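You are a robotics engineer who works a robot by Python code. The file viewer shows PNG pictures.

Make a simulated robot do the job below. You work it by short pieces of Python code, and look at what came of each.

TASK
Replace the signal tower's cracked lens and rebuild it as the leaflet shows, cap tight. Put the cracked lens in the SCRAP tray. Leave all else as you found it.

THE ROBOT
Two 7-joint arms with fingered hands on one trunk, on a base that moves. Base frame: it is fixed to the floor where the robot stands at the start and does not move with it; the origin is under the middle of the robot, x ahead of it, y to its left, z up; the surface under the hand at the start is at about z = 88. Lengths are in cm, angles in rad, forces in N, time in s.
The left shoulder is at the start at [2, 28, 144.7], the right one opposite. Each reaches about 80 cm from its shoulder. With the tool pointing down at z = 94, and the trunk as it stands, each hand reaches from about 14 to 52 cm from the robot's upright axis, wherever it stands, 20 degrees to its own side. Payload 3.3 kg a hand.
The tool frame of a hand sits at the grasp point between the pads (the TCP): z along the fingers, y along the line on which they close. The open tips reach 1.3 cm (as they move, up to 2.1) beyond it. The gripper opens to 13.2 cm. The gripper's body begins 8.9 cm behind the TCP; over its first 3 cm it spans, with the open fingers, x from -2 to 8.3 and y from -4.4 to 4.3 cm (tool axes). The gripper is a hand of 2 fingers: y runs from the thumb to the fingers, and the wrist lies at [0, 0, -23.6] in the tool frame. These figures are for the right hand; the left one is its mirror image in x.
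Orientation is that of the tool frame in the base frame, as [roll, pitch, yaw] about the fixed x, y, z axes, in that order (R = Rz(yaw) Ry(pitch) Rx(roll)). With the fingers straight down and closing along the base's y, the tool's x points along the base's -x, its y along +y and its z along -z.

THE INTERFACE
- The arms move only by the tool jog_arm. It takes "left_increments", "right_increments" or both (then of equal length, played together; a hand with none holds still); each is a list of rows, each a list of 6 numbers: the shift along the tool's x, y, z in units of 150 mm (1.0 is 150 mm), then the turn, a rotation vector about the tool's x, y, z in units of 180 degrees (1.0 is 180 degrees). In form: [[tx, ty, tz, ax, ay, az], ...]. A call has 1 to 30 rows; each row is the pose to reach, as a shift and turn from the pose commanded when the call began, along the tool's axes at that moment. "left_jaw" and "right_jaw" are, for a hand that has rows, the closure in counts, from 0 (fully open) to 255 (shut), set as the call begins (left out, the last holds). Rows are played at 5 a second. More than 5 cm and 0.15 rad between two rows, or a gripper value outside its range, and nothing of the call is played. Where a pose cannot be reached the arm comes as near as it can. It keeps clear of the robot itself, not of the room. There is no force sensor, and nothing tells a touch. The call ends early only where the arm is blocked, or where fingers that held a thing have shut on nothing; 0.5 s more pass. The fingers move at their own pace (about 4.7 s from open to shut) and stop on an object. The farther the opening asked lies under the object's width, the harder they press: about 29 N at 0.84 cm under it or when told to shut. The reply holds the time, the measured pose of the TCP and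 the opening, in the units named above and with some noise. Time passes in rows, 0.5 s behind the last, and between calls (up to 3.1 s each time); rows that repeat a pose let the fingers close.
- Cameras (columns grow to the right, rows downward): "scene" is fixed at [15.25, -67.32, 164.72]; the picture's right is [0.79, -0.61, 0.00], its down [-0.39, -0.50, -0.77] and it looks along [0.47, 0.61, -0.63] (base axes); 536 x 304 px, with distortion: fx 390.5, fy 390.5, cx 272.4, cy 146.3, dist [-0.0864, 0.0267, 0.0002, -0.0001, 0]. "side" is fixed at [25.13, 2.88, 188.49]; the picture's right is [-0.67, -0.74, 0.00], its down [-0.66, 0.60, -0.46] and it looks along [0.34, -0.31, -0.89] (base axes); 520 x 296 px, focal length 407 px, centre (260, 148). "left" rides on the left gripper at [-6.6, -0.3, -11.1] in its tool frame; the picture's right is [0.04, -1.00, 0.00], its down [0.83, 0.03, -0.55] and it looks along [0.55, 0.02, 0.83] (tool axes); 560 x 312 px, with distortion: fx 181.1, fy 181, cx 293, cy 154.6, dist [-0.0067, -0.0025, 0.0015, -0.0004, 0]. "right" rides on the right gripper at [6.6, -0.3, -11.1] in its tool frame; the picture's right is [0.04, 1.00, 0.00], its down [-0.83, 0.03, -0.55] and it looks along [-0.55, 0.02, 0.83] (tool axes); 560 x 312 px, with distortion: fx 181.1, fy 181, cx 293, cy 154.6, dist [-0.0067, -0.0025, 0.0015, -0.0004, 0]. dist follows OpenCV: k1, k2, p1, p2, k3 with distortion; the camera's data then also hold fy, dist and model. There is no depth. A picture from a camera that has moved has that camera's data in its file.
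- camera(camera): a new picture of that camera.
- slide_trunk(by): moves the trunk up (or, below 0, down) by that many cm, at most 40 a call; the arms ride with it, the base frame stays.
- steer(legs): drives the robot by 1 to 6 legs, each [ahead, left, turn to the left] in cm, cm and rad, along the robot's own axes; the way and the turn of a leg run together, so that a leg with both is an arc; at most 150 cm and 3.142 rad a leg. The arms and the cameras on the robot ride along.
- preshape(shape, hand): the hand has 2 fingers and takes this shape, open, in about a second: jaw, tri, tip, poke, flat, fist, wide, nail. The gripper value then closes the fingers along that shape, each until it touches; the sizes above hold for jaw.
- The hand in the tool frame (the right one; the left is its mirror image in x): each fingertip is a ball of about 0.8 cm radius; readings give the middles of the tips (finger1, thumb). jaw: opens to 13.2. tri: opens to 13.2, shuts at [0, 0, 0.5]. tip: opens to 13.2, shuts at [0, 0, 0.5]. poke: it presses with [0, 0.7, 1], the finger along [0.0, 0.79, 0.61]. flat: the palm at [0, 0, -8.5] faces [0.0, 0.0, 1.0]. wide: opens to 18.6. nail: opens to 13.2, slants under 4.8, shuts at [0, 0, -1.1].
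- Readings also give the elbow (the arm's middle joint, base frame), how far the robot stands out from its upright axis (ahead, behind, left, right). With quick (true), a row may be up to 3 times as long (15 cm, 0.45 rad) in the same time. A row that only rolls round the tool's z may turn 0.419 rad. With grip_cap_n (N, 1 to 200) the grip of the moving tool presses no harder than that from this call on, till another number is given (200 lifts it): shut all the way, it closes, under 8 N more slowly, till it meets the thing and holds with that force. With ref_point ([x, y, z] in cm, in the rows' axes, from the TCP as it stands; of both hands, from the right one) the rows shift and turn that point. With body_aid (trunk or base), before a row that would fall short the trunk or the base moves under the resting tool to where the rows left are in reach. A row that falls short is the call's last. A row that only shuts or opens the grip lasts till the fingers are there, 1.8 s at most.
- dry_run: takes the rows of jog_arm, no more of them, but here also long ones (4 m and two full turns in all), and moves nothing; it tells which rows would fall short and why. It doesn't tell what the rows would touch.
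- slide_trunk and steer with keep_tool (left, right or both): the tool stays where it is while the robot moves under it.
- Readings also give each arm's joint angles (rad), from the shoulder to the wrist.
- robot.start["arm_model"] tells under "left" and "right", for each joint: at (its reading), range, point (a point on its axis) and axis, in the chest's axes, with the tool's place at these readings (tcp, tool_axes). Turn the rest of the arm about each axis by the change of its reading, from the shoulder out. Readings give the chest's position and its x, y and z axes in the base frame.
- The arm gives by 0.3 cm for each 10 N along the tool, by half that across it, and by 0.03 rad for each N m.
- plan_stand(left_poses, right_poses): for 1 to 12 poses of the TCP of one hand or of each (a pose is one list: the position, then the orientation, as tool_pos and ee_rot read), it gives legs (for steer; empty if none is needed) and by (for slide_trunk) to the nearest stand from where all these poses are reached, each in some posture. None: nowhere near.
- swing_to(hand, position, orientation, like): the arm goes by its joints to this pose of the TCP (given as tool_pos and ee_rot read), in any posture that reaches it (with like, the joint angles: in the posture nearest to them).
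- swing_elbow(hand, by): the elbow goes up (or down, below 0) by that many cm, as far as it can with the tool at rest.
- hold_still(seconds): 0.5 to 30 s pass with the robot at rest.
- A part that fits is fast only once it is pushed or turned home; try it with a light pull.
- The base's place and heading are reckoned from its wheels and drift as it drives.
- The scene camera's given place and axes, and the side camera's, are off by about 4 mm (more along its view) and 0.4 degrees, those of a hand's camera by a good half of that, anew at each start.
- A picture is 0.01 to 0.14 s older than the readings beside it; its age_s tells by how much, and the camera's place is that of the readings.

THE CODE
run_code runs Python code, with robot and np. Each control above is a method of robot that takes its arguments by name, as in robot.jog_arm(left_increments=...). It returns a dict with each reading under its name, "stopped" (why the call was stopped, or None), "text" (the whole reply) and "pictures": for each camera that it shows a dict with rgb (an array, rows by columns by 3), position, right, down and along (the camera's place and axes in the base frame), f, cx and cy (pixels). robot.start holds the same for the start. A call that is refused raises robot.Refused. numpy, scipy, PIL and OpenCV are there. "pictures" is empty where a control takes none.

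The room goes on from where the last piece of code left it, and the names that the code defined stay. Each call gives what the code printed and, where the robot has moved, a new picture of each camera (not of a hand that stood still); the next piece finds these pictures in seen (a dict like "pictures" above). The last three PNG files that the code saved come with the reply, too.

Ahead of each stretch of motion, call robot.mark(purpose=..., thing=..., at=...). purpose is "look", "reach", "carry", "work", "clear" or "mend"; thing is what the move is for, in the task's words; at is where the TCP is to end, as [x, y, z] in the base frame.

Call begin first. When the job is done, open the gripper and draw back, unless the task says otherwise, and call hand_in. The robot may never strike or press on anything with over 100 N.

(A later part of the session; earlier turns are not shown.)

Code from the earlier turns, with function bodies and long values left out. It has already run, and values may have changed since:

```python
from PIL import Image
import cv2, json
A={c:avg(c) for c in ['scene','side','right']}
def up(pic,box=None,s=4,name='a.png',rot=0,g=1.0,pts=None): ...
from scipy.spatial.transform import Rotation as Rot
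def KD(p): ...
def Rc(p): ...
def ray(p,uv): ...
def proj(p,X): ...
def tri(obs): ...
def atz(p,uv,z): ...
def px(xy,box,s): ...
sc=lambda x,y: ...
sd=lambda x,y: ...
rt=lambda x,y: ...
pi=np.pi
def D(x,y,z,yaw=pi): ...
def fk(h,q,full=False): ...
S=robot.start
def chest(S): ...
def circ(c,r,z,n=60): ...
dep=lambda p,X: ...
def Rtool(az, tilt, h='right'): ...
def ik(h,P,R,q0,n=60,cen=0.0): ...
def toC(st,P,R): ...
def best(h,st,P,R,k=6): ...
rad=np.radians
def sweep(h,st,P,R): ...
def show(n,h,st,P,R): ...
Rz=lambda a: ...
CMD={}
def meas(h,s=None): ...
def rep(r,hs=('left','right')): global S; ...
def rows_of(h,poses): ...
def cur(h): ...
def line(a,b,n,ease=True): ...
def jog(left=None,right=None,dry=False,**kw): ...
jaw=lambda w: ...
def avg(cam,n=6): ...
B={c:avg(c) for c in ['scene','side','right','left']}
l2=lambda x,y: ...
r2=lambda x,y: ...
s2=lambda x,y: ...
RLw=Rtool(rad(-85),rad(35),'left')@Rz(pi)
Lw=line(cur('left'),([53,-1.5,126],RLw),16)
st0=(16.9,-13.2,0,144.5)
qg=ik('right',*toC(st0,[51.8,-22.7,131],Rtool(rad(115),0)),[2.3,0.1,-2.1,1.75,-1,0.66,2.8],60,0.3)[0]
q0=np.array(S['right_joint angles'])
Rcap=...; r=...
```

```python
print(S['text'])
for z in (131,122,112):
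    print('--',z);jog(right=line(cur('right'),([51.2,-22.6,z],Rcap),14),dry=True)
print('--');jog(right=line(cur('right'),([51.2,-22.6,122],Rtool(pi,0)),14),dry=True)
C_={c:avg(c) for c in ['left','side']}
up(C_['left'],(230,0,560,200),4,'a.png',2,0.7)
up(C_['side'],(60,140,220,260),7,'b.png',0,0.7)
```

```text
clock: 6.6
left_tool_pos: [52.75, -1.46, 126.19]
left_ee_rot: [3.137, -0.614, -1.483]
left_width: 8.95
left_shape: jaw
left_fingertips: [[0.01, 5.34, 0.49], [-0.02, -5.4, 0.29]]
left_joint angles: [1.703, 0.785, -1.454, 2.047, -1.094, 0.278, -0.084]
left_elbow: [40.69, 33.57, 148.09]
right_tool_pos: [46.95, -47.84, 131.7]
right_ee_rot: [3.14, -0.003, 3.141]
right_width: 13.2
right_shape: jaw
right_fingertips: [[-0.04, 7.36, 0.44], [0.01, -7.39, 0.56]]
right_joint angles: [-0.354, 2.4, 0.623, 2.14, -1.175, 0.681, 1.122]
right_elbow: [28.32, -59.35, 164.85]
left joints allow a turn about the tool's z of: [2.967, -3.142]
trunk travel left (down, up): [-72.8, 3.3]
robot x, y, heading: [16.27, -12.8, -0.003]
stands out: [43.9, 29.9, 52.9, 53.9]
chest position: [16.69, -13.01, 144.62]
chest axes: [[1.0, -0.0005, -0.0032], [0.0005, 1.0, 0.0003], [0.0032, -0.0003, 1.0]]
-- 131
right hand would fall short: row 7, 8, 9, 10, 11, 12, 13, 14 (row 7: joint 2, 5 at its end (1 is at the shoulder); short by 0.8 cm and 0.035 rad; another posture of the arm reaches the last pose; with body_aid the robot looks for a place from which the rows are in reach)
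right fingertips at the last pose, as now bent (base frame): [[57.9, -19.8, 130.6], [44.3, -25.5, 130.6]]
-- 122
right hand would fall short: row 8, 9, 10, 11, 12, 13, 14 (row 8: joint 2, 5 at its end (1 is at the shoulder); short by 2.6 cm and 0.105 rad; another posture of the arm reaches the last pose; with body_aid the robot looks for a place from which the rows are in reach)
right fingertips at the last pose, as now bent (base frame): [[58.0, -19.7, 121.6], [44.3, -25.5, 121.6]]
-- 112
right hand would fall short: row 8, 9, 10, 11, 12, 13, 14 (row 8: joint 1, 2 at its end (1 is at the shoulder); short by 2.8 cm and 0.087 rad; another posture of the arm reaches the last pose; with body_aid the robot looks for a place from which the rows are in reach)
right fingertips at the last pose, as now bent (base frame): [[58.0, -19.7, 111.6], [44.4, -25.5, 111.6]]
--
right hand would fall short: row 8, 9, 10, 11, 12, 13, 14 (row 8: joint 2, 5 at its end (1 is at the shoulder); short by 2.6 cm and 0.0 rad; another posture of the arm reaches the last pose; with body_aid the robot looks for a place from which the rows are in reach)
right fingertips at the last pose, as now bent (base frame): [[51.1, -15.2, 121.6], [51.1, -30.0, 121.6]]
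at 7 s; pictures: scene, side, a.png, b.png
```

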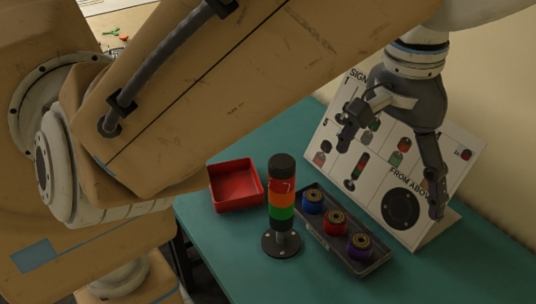

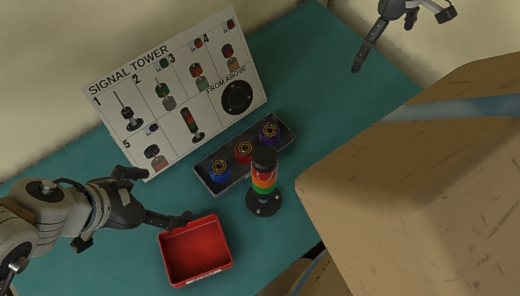

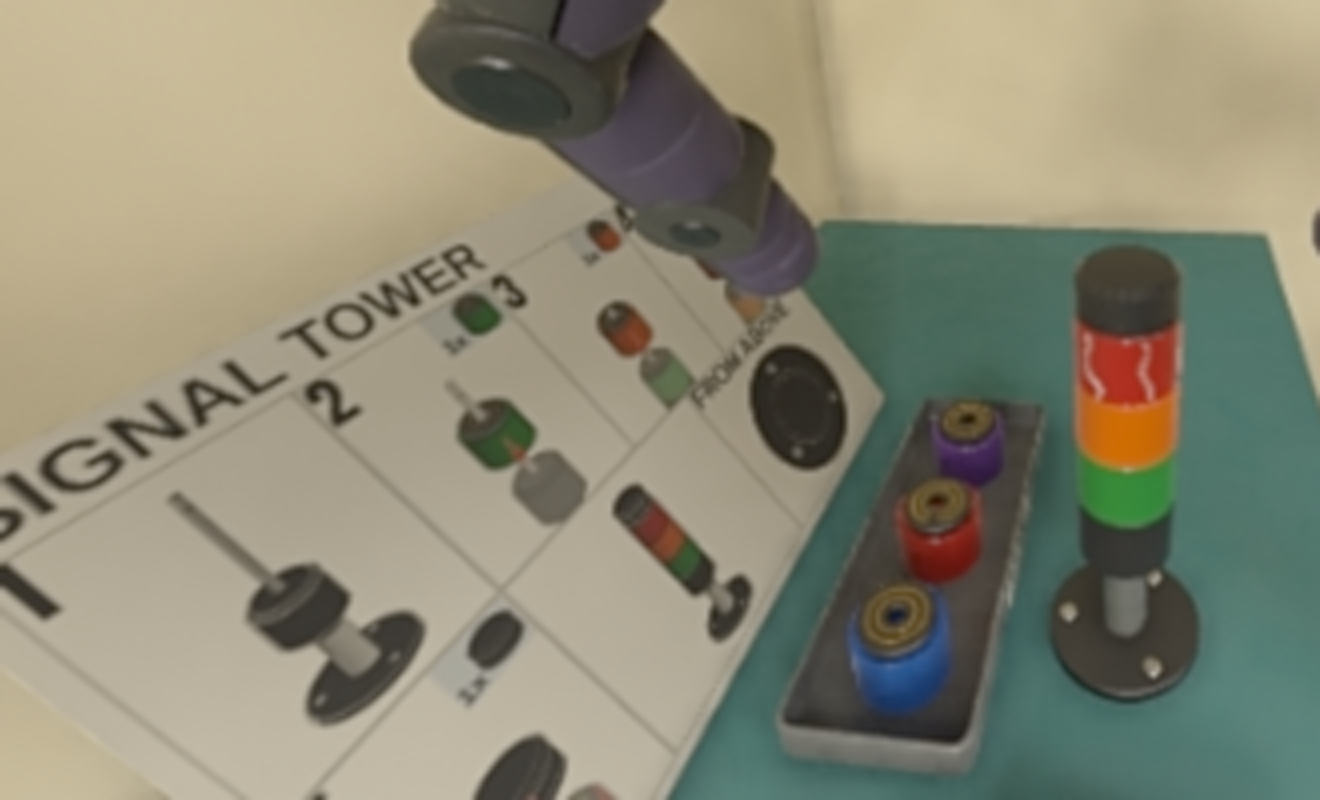

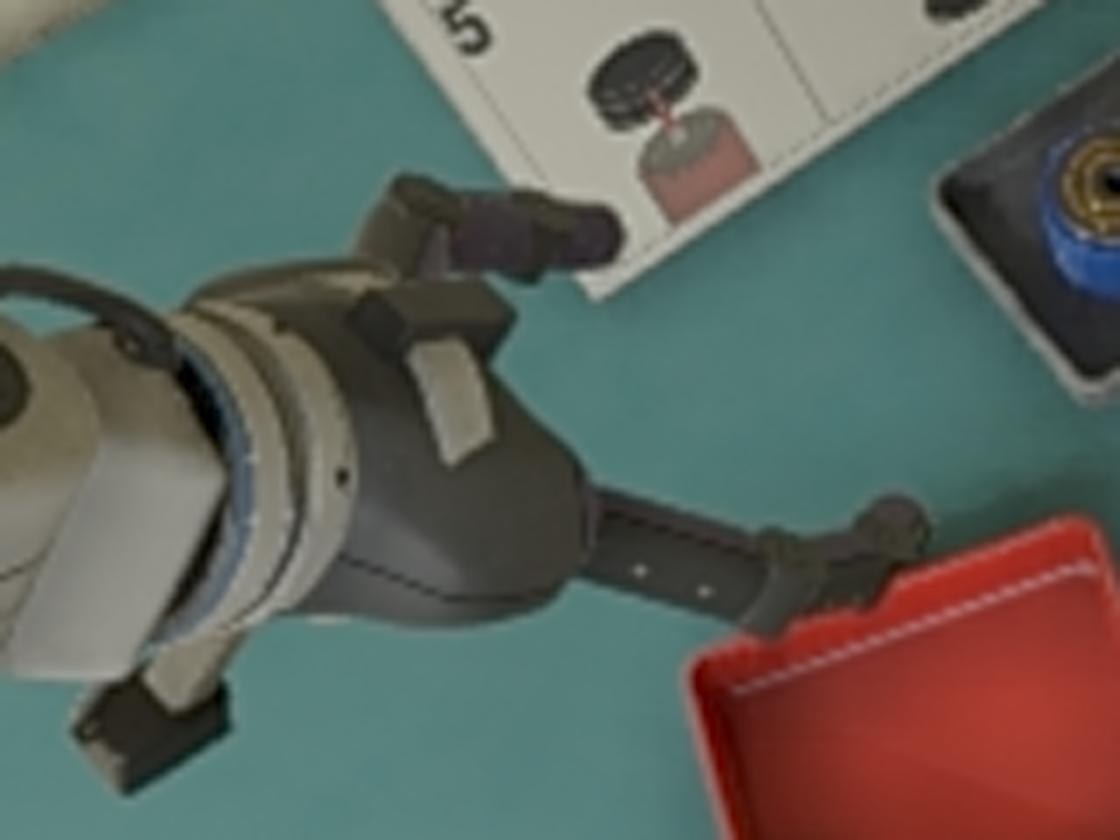

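```python
st0=(16.9,-13.1,0,144.5);o=np.array([16.9,-13.1,144.5])
tg=[51.2,-22.6,122.5]
qg=ik('right',*toC(st0,tg,Rcap),[2.3,0.1,-2.1,1.75,-1,0.66,2.8],60,0.3)[0];print(qg)
q0=np.array(S['right_joint angles']);lo=[]
for s in np.linspace(0,1,11):
    p_,R_,pts,_=fk('right',q0*(1-s)+qg*s,True);a=p_+o+R_@[0,7.5,.5];b=p_+o+R_@[0,-7.5,.5];lo.append(min(a[2],b[2]));print(p_+o,a,b)
if min(lo)>118:
    robot.mark(purpose='reach',thing='cap',at=tg)
    try:
        r=robot.swing_to(hand='right',position=tg,orientation=list(Rot.from_matrix(Rcap).as_euler('xyz')),like=list(map(float,qg)))
        CMD['right']=(np.array(tg),Rcap);rep(r);print(r['text'])
    except robot.Refused as e: print('refused',e)
```

```text
[ 2.15  0.1  -2.02  1.81 -1.06  0.48  2.88]
[ 46.75 -47.81 131.88] [ 46.75 -40.31 131.37] [ 46.75 -55.31 131.39]
[ 46.85 -51.96 132.18] [ 49.84 -45.15 133.23] [ 43.96 -58.6  130.14]
[ 47.04 -52.84 130.48] [ 51.92 -47.76 133.1 ] [ 42.37 -57.55 126.95]
[ 48.19 -50.1  128.15] [ 54.04 -46.88 131.59] [ 42.58 -52.76 123.91]
[ 49.9  -44.21 126.61] [ 56.3  -42.18 130.01] [ 43.72 -45.51 122.55]
[ 51.01 -36.36 126.4 ] [ 57.73 -34.5  129.21] [ 44.37 -37.39 123.02]
[ 50.53 -28.28 126.86] [ 57.32 -25.74 128.86] [ 43.67 -29.98 124.31]
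[ 48.65 -21.78 126.72] [ 55.23 -18.29 127.77] [ 41.86 -24.52 125.04]
[ 46.89 -18.34 125.18] [ 53.21 -14.27 125.23] [ 40.29 -21.84 124.36]
[ 47.32 -18.7  122.98] [ 53.73 -14.83 122.29] [ 40.7  -22.26 122.73]
[ 51.2 -22.6 122.5] [ 58.1  -19.67 122.  ] [ 44.3  -25.53 122.  ]
refused it found no way there; nothing moved
at 7 s; pictures: scene, side
```

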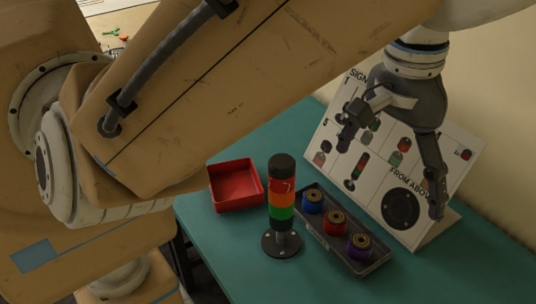

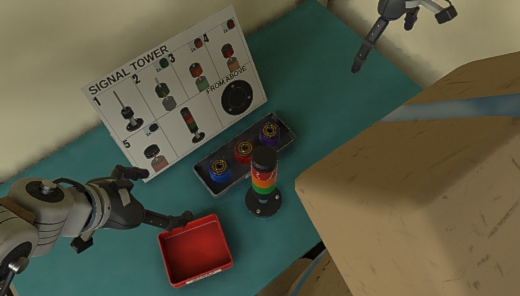

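```python
done=False
for tg,az in [([51.2,-26,125],113),([51.2,-30,126],120),([51,-35,127],130),([51,-35,127],160),([50,-42,129],160)]:
    R_t=Rtool(rad(az),0)
    qg,e,m=ik('right',*toC(st0,tg,R_t),[2.3,0.1,-2.1,1.75,-1,0.66,2.4],60,0.3);lo=[]
    for s in np.linspace(0,1,11):
        p_,R_=fk('right',q0*(1-s)+qg*s);lo.append(min((p_+o+R_@[0,7.5,.5])[2],(p_+o+R_@[0,-7.5,.5])[2]))
    print(tg,az,qg,e,min(lo))
    if min(lo)<118 or e>1e-3: continue
    robot.mark(purpose='reach',thing='cap',at=tg)
    try:
        r=robot.swing_to(hand='right',position=tg,orientation=list(Rot.from_matrix(R_t).as_euler('xyz')),like=list(map(float,qg)))
        CMD['right']=(np.array(tg,float),R_t);rep(r);print(r['text']);break
    except robot.Refused as e: print('refused',e)
```

```text
[51.2, -26, 125] 113 [ 2.23  0.21 -2.03  1.89 -1.07  0.52  2.83] 9.01133019548624e-16 123.31414917558199
refused it found no way there; nothing moved
[51.2, -30, 126] 120 [ 2.27  0.33 -2.06  1.95 -1.1   0.53  2.63] 1.3739474041683902e-15 123.18101929802992
refused it found no way there; nothing moved
[51, -35, 127] 130 [ 2.33  0.47 -2.11  2.01 -1.15  0.54  2.34] 5.045039333553038e-16 122.46891872715169
refused it found no way there; nothing moved
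[51, -35, 127] 160 [ 2.33  0.47 -2.11  2.01 -1.15  0.54  1.82] 1.601279574069911e-15 121.6443627802956
refused it found no way there; nothing moved
[50, -42, 129] 160 [ 2.45  0.66 -2.2   2.06 -1.23  0.58  1.62] 8.929244593727381e-16 121.54218672562648
refused it found no way there; nothing moved
at 7 s; pictures: scene, side
```

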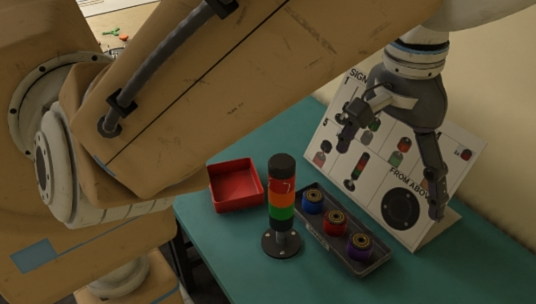

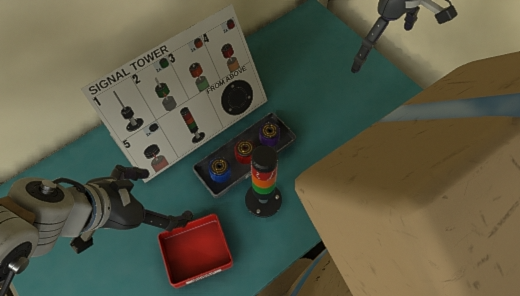

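```python
for tg,az in [([51.2,-22.6,128],118),([51.2,-28,128],125),([51.2,-26,128],160)]:
    R_t=Rtool(rad(az),0)
    robot.mark(purpose='reach',thing='cap',at=tg)
    try:
        r=robot.swing_to(hand='right',position=tg,orientation=list(Rot.from_matrix(R_t).as_euler('xyz')))
        CMD['right']=(np.array(tg,float),R_t);rep(r);print(r['text']);break
    except robot.Refused as e: print('refused',e)
```

```text
refused it found no way there; nothing moved
refused it found no way there; nothing moved
refused it found no way there; nothing moved
at 7 s; pictures: scene, side
```

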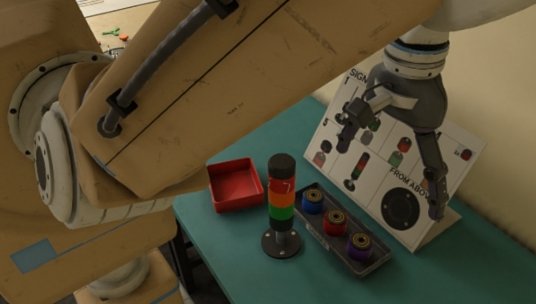

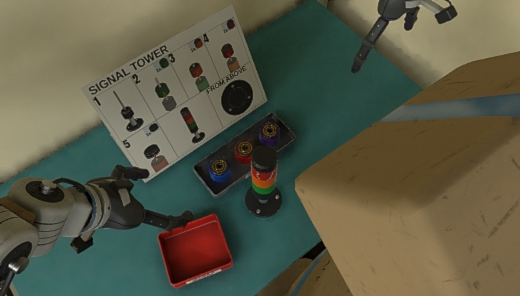

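```python
qg=ik('right',*toC(st0,[51.2,-22.6,124],Rcap),[2.3,0.1,-2.1,1.75,-1,0.66,2.8],60,0.3)[0]
cp,CC=chest(S);off=meas('right')[0]-(CC@fk('right',q0)[0]+cp)
for s in (0.8,0.7,0.6,0.5,0.42):
    qs=q0*(1-s)+qg*s;p_,R_=fk('right',qs);tg=CC@p_+cp+off;R_t=Rot.from_matrix(CC@R_).as_matrix()
    robot.mark(purpose='reach',thing='cap',at=list(map(float,tg)));print(s,tg,qs)
    try:
        r=robot.swing_to(hand='right',position=list(map(float,tg)),orientation=list(map(float,Rot.from_matrix(R_t).as_euler('xyz'))),like=list(map(float,qs)))
        CMD['right']=(np.array(tg,float),R_t);rep(r);print(r['text']);break
    except robot.Refused as e: print('refused',e)
```

```text
0.8 [ 47.11 -18.41 126.32] [ 1.68  0.56 -1.48  1.88 -1.08  0.55  2.52]
refused it found no way there; nothing moved
0.7 [ 48.87 -21.82 127.79] [ 1.43  0.79 -1.22  1.91 -1.09  0.57  2.35]
t 10.5 stopped None
left [52.77, -1.46, 126.14] [3.137, -0.614, -1.485] w 8.95 q [1.703, 0.785, -1.454, 2.049, -1.094, 0.278, -0.082] elb [40.69, 33.57, 148.09]
   meas-cmd [-0.23  0.04  0.14] deg [-0.2   0.2  -0.24]
right [48.92, -21.8, 127.82] [2.831, -0.866, 2.258] w 13.2 q [1.407, 0.784, -1.182, 1.915, -1.122, 0.552, 2.351] elb [40.48, -59.53, 142.33]
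   meas-cmd [0.05 0.02 0.03] deg [-0.07 -0.22 -0.26]
clock: 10.5
left_tool_pos: [52.77, -1.46, 126.14]
left_ee_rot: [3.137, -0.614, -1.485]
left_width: 8.95
left_shape: jaw
left_fingertips: [[0.01, 5.34, 0.49], [-0.02, -5.4, 0.29]]
left_joint angles: [1.703, 0.785, -1.454, 2.049, -1.094, 0.278, -0.082]
left_elbow: [40.69, 33.57, 148.09]
right_tool_pos: [48.92, -21.8, 127.82]
right_ee_rot: [2.831, -0.866, 2.258]
right_width: 13.2
right_shape: jaw
right_fingertips: [[-0.04, 7.36, 0.44], [0.01, -7.39, 0.56]]
right_joint angles: [1.407, 0.784, -1.182, 1.915, -1.122, 0.552, 2.351]
right_elbow: [40.48, -59.53, 142.33]
trunk travel left (down, up): [-72.8, 3.3]
robot x, y, heading: [16.27, -12.8, -0.003]
stands out: [43.9, 29.9, 52.9, 53.8]
chest position: [16.85, -12.86, 144.63]
chest axes: [[1.0, -0.0004, -0.0037], [0.0004, 1.0, 0.0001], [0.0037, -0.0001, 1.0]]
at 10 s; pictures: scene, right, side
```

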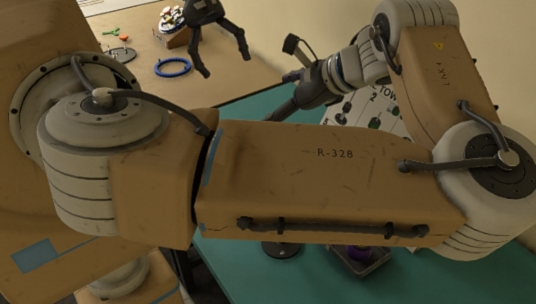

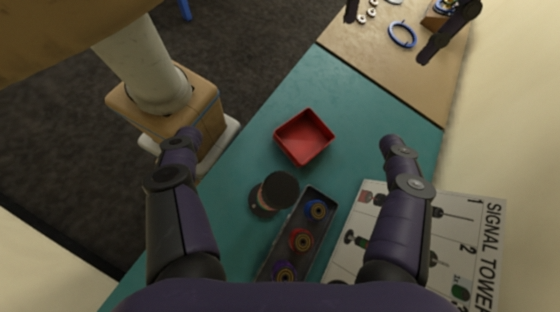

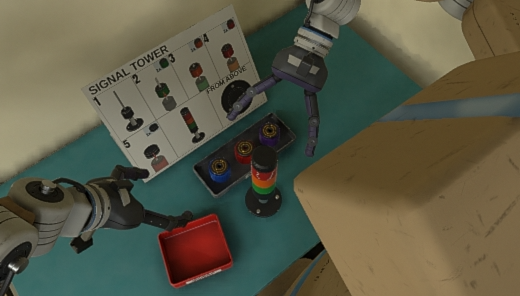

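```python
Dd={'right':avg('right')}
def rect(p,c,z,half=4.0,ppc=100,g=0.7,name=None,circles=(),grid=True):
    n=int(2*half*ppc);a=(np.arange(n)+.5)/ppc-half
    X,Y=np.meshgrid(c[0]+a,c[1]-a)   # right = +x, up = +y
    uv=proj(p,np.c_[X.ravel(),Y.ravel(),np.full(n*n,z)]).reshape(n,n,2).astype(np.float32)
    im=cv2.remap(np.asarray(p['rgb'],np.float32),uv[...,0],uv[...,1],cv2.INTER_CUBIC)
    im=np.ascontiguousarray((255*(np.clip(im,0,255)/255)**g).astype(np.uint8))
    for r_ in circles:
        for t in np.linspace(0,2*pi,48,endpoint=False): cv2.circle(im,(int(n/2+r_*ppc*np.cos(t)),int(n/2+r_*ppc*np.sin(t))),1,(0,255,255),-1)
    cv2.drawMarker(im,(n//2,n//2),(0,255,255),cv2.MARKER_CROSS,14,1)
    if name: Image.fromarray(im).save(name)
    return im
def proj(p,X):
    K,D=KD(p);c=(np.atleast_2d(X).astype(float)-p['position'])@Rc(p).T;x=c[:,0]/c[:,2];y=c[:,1]/c[:,2];r2=x*x+y*y
    f=1+D[0]*r2+D[1]*r2**2+D[4]*r2**3
    return np.c_[K[0,0]*(x*f+2*D[2]*x*y+D[3]*(r2+2*x*x))+K[0,2],K[1,1]*(y*f+D[2]*(r2+2*y*y)+2*D[3]*x*y)+K[1,2]]
print(Dd['right']['position'])
ims=[rect(p,(51.1,-22.6),113.8,4,60,circles=(2.3,2.7)) for p in (Dd['right'],B['right'],B['left'],C_['left'])]
Image.fromarray(np.vstack([np.hstack(ims[:2]),np.hstack(ims[2:])])).save('a.png')
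up(Dd['right'],(235,160,345,290),8,'b.png',g=0.7)
ps=line(cur('right'),([51.1,-22.6,119],Rcap),10)
jog(right=ps+[([51.1,-22.6,112.8],Rcap)]+[([51.1,-22.6,112.8],Rz(rad(a))@Rcap) for a in range(20,341,20)],dry=True)
```

```text
[ 48.4  -27.07 139.65]
right hand would fall short: row 21, 22, 23, 24, 25, 26, 27, 28 (row 21: joint 5, 7 at its end (1 is at the shoulder); short by 0.1 cm and 2.007 rad; another posture of the arm reaches the last pose; with body_aid the robot looks for a place from which the rows are in reach)
right fingertips at the last pose, as now bent (base frame): [[58.5, -22.2, 112.3], [43.7, -23.0, 112.3]]
at 10 s; pictures: scene, side, a.png, b.png
```

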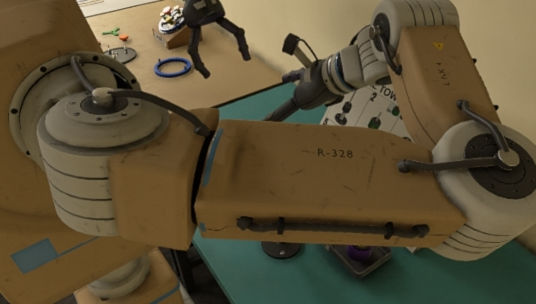

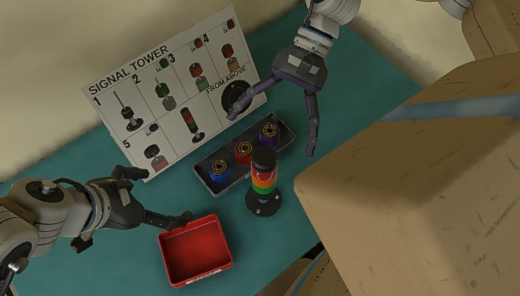

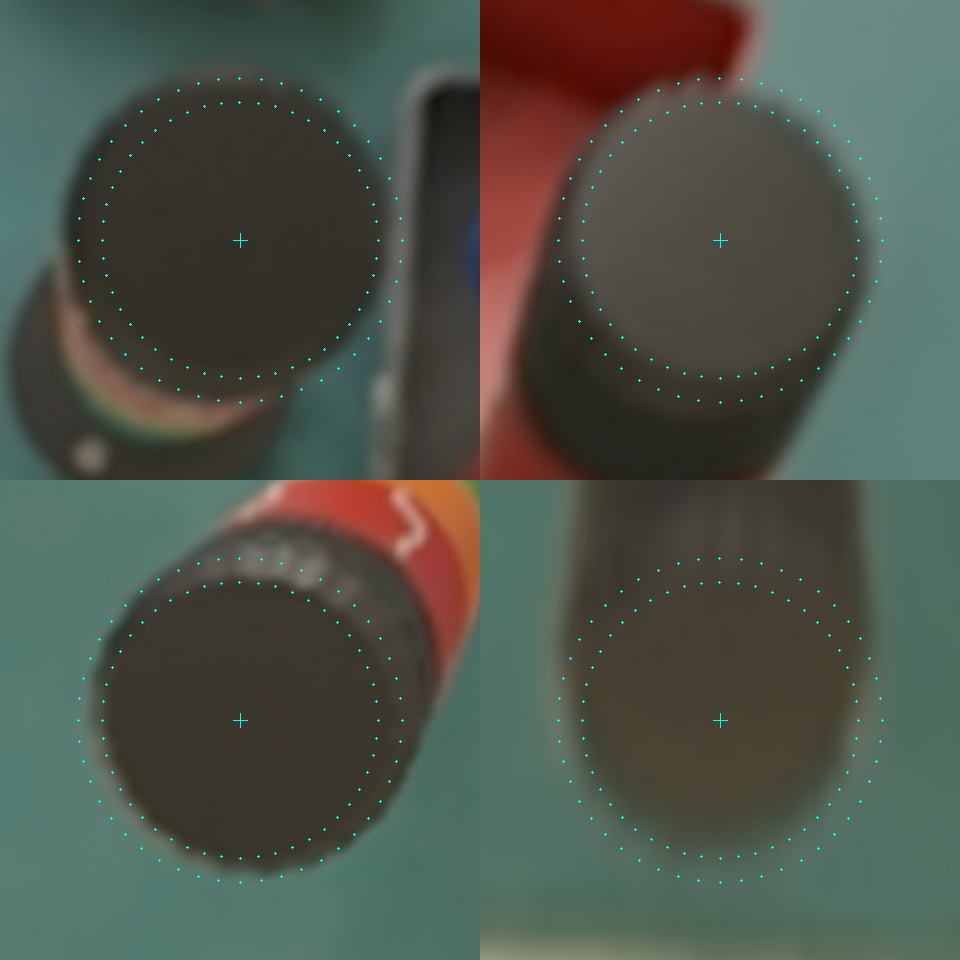

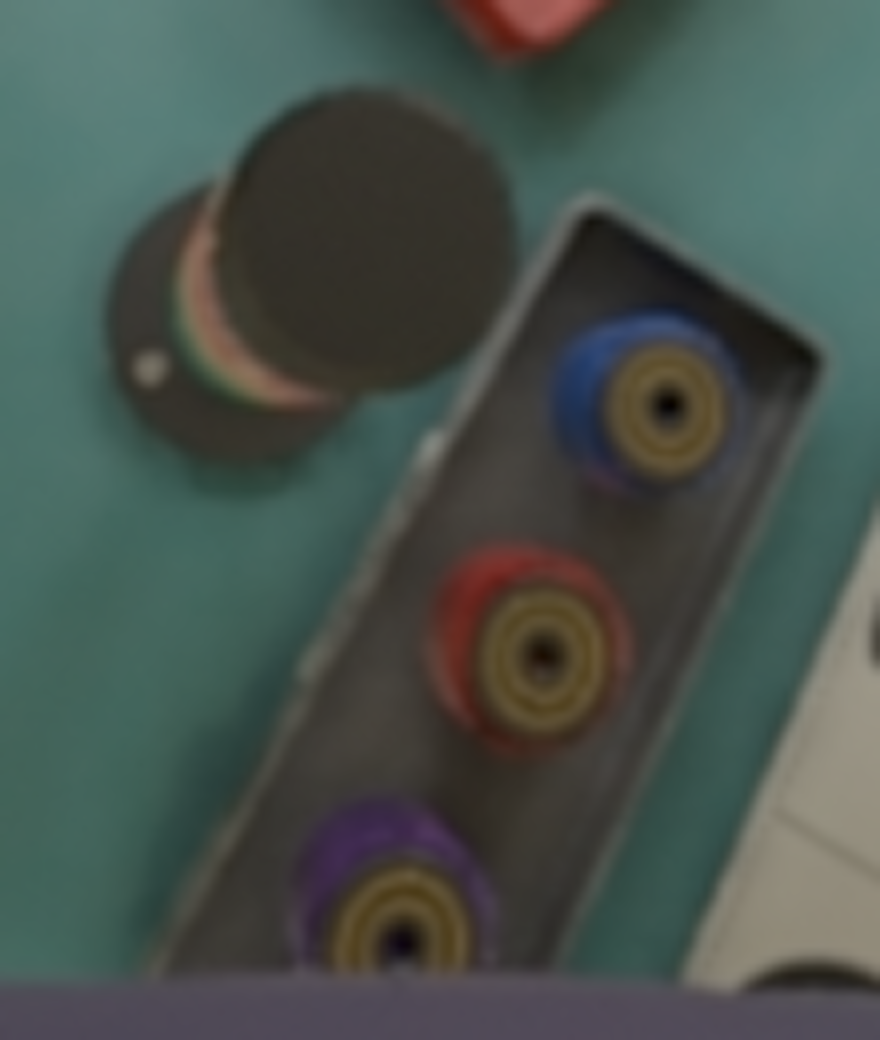

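```python
def path(a,vias,b,n,rot_end=1.0,rot_start=0.0):
    # Bezier through control points, turning done between rot_start and rot_end
    from math import comb
    cps=[np.array(a[0],float)]+[np.array(v,float) for v in vias]+[np.array(b[0],float)];k=len(cps)-1
    rv=Rot.from_matrix(a[1].T@b[1]).as_rotvec();out=[]
    for i in range(1,n+1):
        s=i/n;s=0.5*s+0.5*(3*s*s-2*s**3);u=np.clip((s-rot_start)/(rot_end-rot_start),0,1)
        out.append((sum(comb(k,j)*s**j*(1-s)**(k-j)*cps[j] for j in range(k+1)),a[1]@Rot.from_rotvec(rv*u).as_matrix()))
    return out
def steps(h,ps):
    q=[cur(h)]+ps
    return max(np.linalg.norm(np.array(a[0])-b[0]) for a,b in zip(q,q[1:])),max(Rot.from_matrix(a[1].T@b[1]).magnitude() for a,b in zip(q,q[1:]))
T=np.array([51.0,-22.55])
ps=path(cur('right'),[[*T,123]],([*T,113.2],Rcap),15,0.72)
print(steps('right',ps))
for p_,R_ in ps[6:]: print(p_+R_@[0,5,.5],p_+R_@[0,-5,.5])
jog(right=ps,dry=True)
robot.mark(purpose='reach',thing='cap',at=[51.0,-22.55,113.2])
r=jog(right=ps,right_jaw=jaw(8.5));print(r['text'])
```

```text
(np.float64(1.2991539228321705), 0.10626303639905768)
[ 54.85 -20.05 122.2 ] [ 45.82 -24.3  121.55]
[ 55.07 -20.21 120.86] [ 45.98 -24.37 120.43]
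[ 55.25 -20.36 119.48] [ 46.12 -24.42 119.25]
[ 55.41 -20.51 118.09] [ 46.21 -24.44 118.05]
[ 55.5  -20.56 116.79] [ 46.29 -24.47 116.79]
[ 55.55 -20.58 115.56] [ 46.35 -24.49 115.56]
[ 55.58 -20.59 114.44] [ 46.38 -24.5  114.44]
[ 55.6  -20.6  113.47] [ 46.39 -24.5  113.47]
[ 55.6 -20.6 112.7] [ 46.4 -24.5 112.7]
every row is in reach
right fingertips at the last pose, as now bent (base frame): [[57.8, -19.7, 112.7], [44.2, -25.4, 112.7]]
t 14.6 stopped None
right [50.89, -22.59, 113.11] [-3.138, 0.0, 1.97] w 8.45 q [1.805, 0.11, -1.927, 1.775, -1.199, 0.159, 2.826] elb [47.1, -41.55, 150.82]
   meas-cmd [-0.11 -0.04 -0.09] deg [-0.08  0.19 -0.13]
clock: 14.6
left_tool_pos: [52.84, -1.11, 126.15]
left_ee_rot: [3.137, -0.614, -1.485]
left_width: 8.95
left_shape: jaw
left_fingertips: [[0.01, 5.34, 0.49], [-0.02, -5.4, 0.29]]
left_joint angles: [1.702, 0.785, -1.456, 2.051, -1.093, 0.276, -0.084]
left_elbow: [40.55, 33.5, 148.21]
right_tool_pos: [50.89, -22.59, 113.11]
right_ee_rot: [-3.138, 0.0, 1.97]
right_width: 8.45
right_shape: jaw
right_fingertips: [[0.03, 5.01, 0.63], [-0.03, -5.22, 0.48]]
right_joint angles: [1.805, 0.11, -1.927, 1.775, -1.199, 0.159, 2.826]
right_elbow: [47.1, -41.55, 150.82]
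right joints allow a turn about the tool's z of: [0.175, -6.109]
trunk travel left (down, up): [-72.8, 3.3]
robot x, y, heading: [16.27, -12.8, -0.003]
stands out: [43.9, 29.9, 53.1, 34.5]
chest position: [16.84, -12.86, 144.75]
chest axes: [[1.0, -0.0005, -0.0039], [0.0005, 1.0, -0.0009], [0.0039, 0.0009, 1.0]]
at 15 s; pictures: scene, right, side
```

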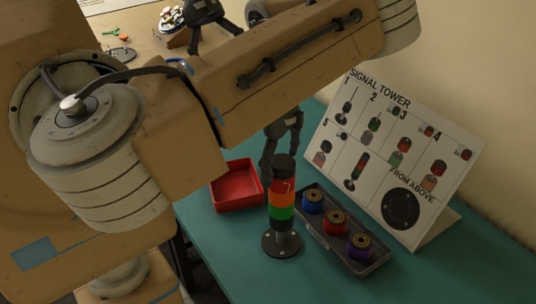

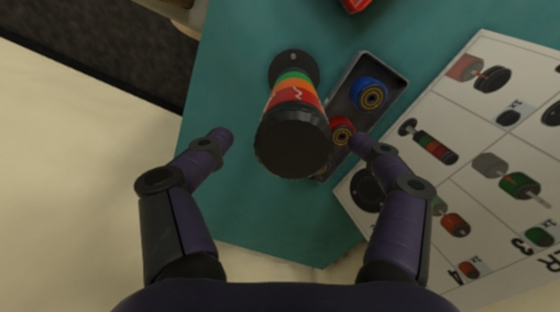

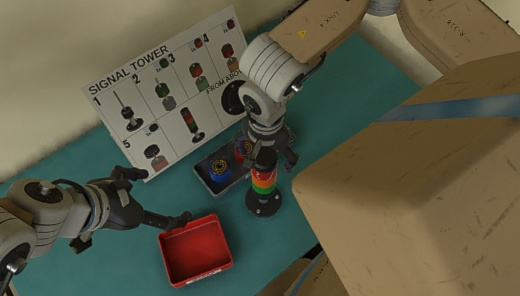

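```python
E={c:avg(c) for c in ['right','left']}
print(E['right']['position'],E['left']['position'])
def toolfromcam(p,h):
    sx=1 if h=='right' else -1
    p0=robot.start['pictures'][h];P0,R0=meas(h,robot.start)
    # camera axes in tool frame (nominal)
    Rct=np.array([[0.0405,0.9992*sx,0.0],[-0.8328*sx,0.0338,-0.5525],[-0.552*sx,0.0224,0.8335]])
    R=Rot.from_matrix(Rc(p).T@Rct).as_matrix()
    return p['position']-R@np.array([6.56*sx,-0.27,-11.1]),R
for p,h in [(E['right'],'right'),(Dd['right'],'right'),(B['right'],'right'),(A['right'],'right'),(E['left'],'left'),(C_['left'],'left'),(A['left'],'left')]:
    a,b=toolfromcam(p,h);print(h,a,Rot.from_matrix(b).as_euler('xyz').round(3).tolist())
pr,Rr=meas('right');tips=np.array(S['right_fingertips'])@Rr.T+pr;print(tips)
up(E['right'],(190,40,400,200),5,'a.png',g=0.6,pts=proj(E['right'],np.vstack([tips,circ(T,2.7,113.4),circ(T,2.7,111.3),circ(T,2.87,107.1)])))
up(E['left'],(220,80,330,190),9,'b.png',2,g=0.6,pts=proj(E['left'],np.vstack([tips,circ(T,2.7,113.4),circ(T,2.7,111.3),circ(T,2.87,107.1)])))
rect(E['right'],T,113.8,4.5,100,0.6,'c.png',(2.3,2.7));
```

```text
[ 48.14 -16.51 124.21] [ 51.98  10.35 131.32]
right [ 50.92 -22.44 113.1 ] [-3.14, -0.001, 1.971]
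right [ 48.84 -21.85 127.87] [2.831, -0.868, 2.258]
right [ 47.02 -48.22 131.72] [3.138, -0.004, -3.141]
right [ 30.78 -34.97 131.64] [3.139, -0.001, 3.142]
left [ 52.7   -1.39 126.02] [3.137, -0.614, -1.483]
left [ 52.68  -1.43 126.07] [3.141, -0.613, -1.482]
left [ 34.69  -0.75 125.43] [3.139, -0.001, -3.142]
[[ 55.49 -20.62 112.46]
 [ 46.09 -24.65 112.65]]
at 15 s; pictures: a.png, b.png, c.png
```

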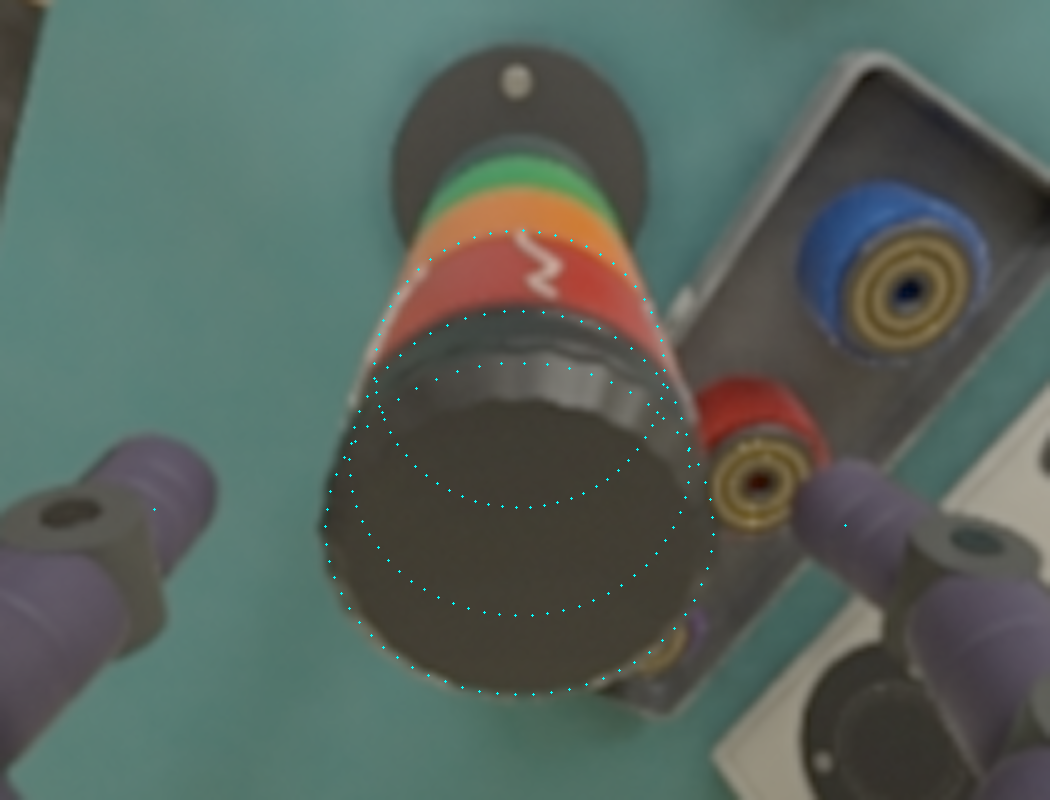

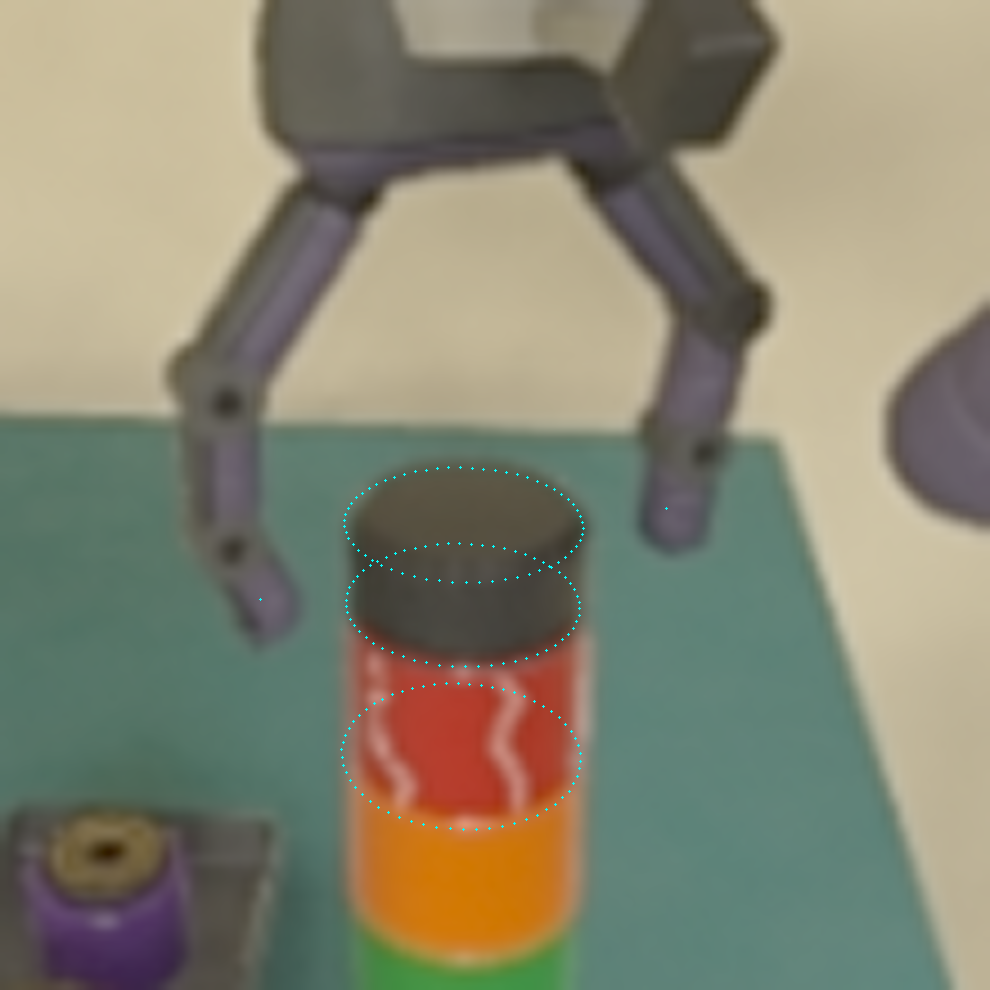

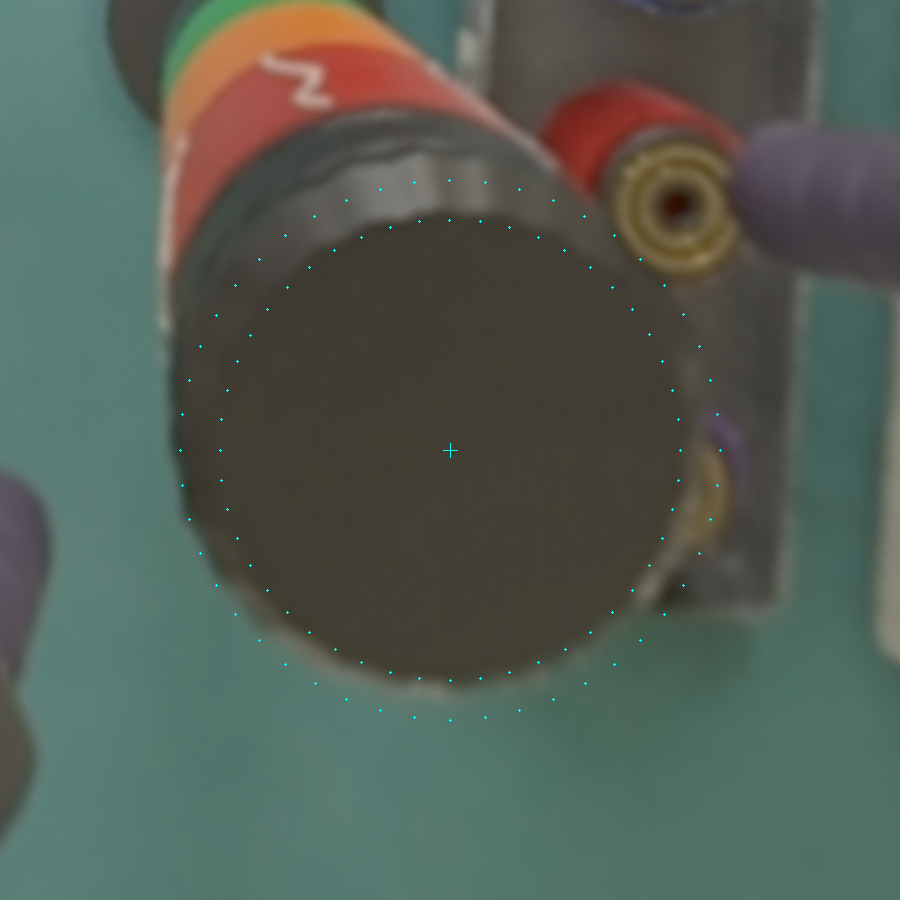

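```python
p0=CMD['right'][0]+[0.14,-0.22,-0.05]
robot.mark(purpose='reach',thing='cap',at=list(map(float,p0)))
r=jog(right=[(p0,Rcap)]*8,right_jaw=255);print(r['right_fingertips'])
G0={c:avg(c) for c in ['right','left']};print(toolfromcam(G0['right'],'right')[0])
def views(G,pts=None):
    up(G['right'],(190,40,400,200),5,'a.png',g=0.6,pts=None if pts is None else proj(G['right'],pts))
    up(G['left'],(220,80,330,190),9,'b.png',2,g=0.6,pts=None if pts is None else proj(G['left'],pts))
views(G0)
```

```text
t 16.7 stopped None
right [51.45, -22.72, 113.07] [3.139, -0.003, 1.969] w 4.87 q [1.803, 0.117, -1.93, 1.775, -1.199, 0.154, 2.819] elb [47.0, -41.71, 150.6]
   meas-cmd [ 0.31  0.05 -0.08] deg [ 0.22 -0.07 -0.18]
[[0.05, 2.97, 0.52], [0.04, -3.42, 0.36]]
[ 51.34 -22.75 113.1 ]
at 17 s; pictures: scene, right, side, a.png, b.png
```

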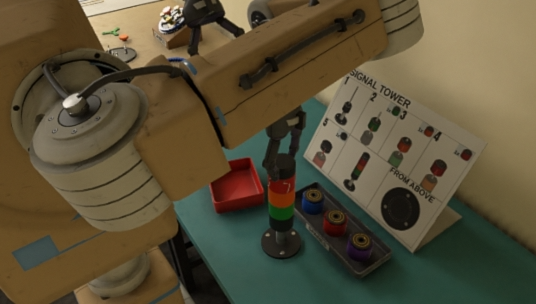

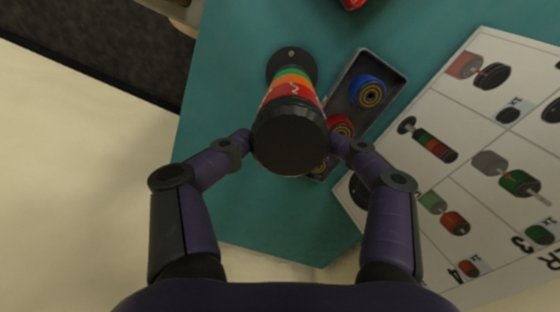

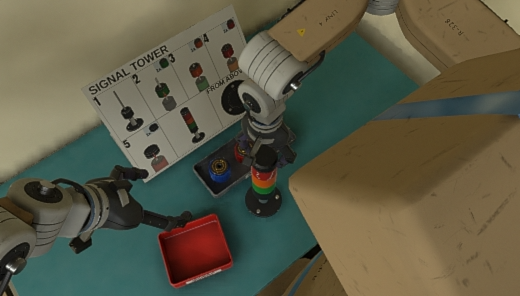

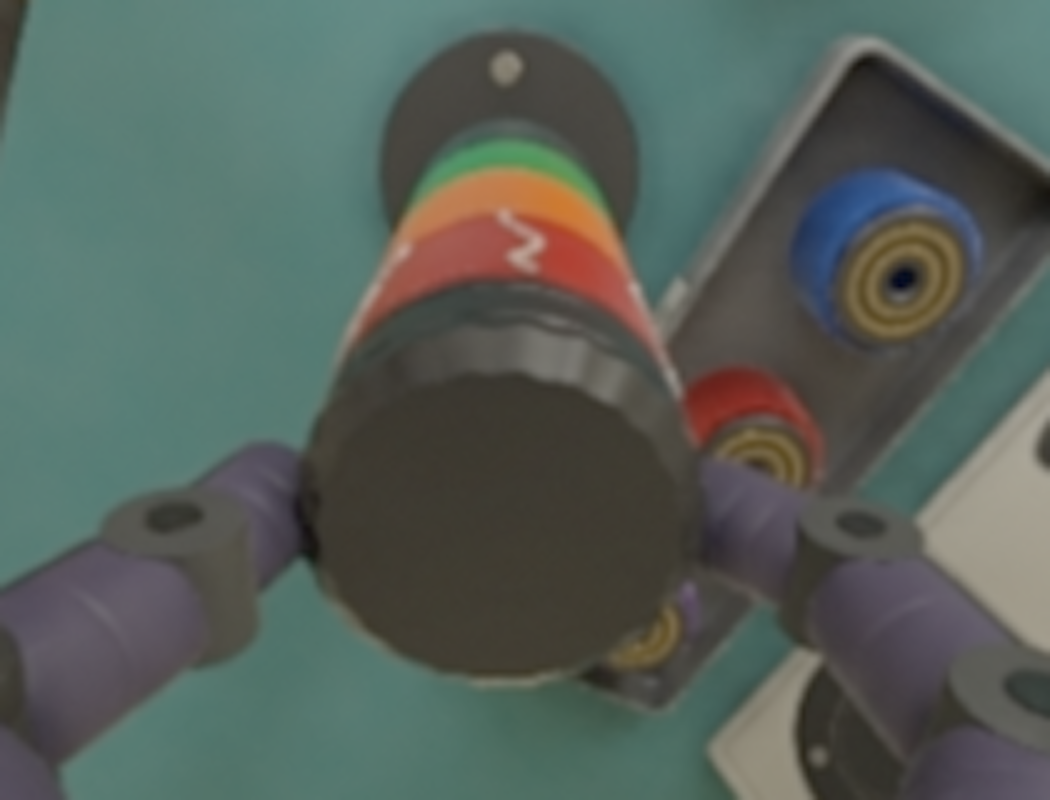

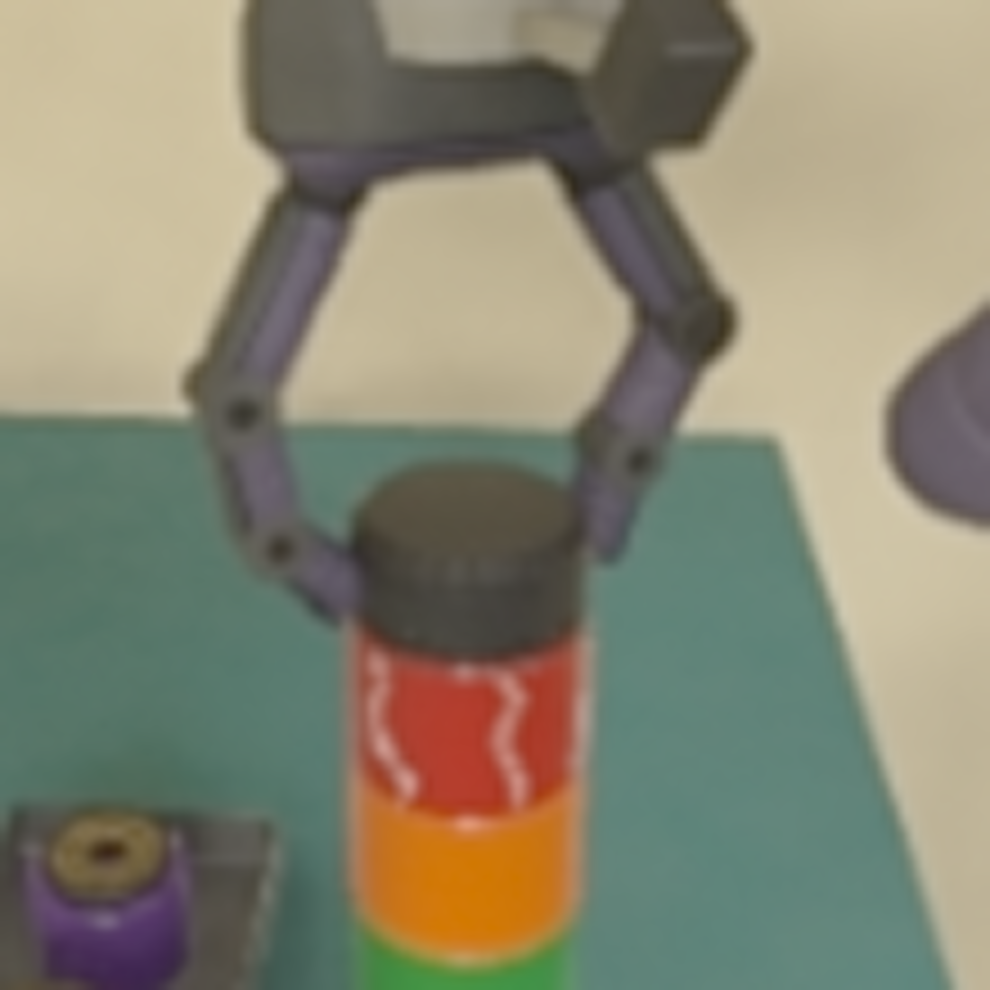

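```python
T=np.array([51.15,-22.76])
def twist(deg,z1,n,off=(0,0.27,0),axis=None,dry=False,**kw):
    # deg>0: anticlockwise seen from above; the TCP stays at 'off' (tool axes) from the screw axis
    axis=T if axis is None else axis
    p0,R0=cur('right');rows=[]
    for i in range(1,n+1):
        s=i/n;a=rad(deg)*s;R=Rz(a)@R0;p=np.r_[axis,p0[2]+(z1-p0[2])*s]+R@np.array(off)
        rows.append(list(map(float,np.r_[R0.T@(p-p0)/15,R0.T@np.array([0,0,a])/pi])))
    if dry: print(robot.dry_run(right_increments=rows)['text']);return
    r=robot.jog_arm(right_increments=rows,**kw);CMD['right']=(p,R);rep(r,['right']);print(r['right_fingertips'])
    if r['stopped']: print(r['text']);CMD.pop('right')
    return r
twist(330,113.4,28,dry=True)
robot.mark(purpose='work',thing='cap',at=[51.15,-22.76,113.3])
try: r=twist(180,113.3,15)
except robot.Refused as e:
    print(e);r=twist(180,113.3,22)
G1={c:avg(c) for c in ['right','left']};print(toolfromcam(G1['right'],'right')[0]);views(G1)
```

```text
every row is in reach
right fingertips at the last pose, as now bent (base frame): [[54.4, -23.2, 112.9], [48.0, -22.4, 113.0]]
row 1 steps farther than a row can; nothing moved
t 21.5 stopped None
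right [50.81, -22.36, 113.14] [-3.141, 0.007, -1.168] w 4.86 q [2.012, 0.021, -2.218, 1.841, -0.845, 0.267, -0.197] elb [45.47, -39.4, 155.54]
   meas-cmd [-0.09  0.51 -0.16] deg [0.38 0.13 0.08]
[[-0.03, 2.92, 0.54], [0.01, -3.57, 0.39]]
[ 50.89 -22.46 113.22]
at 22 s; pictures: scene, right, side, a.png, b.png
```

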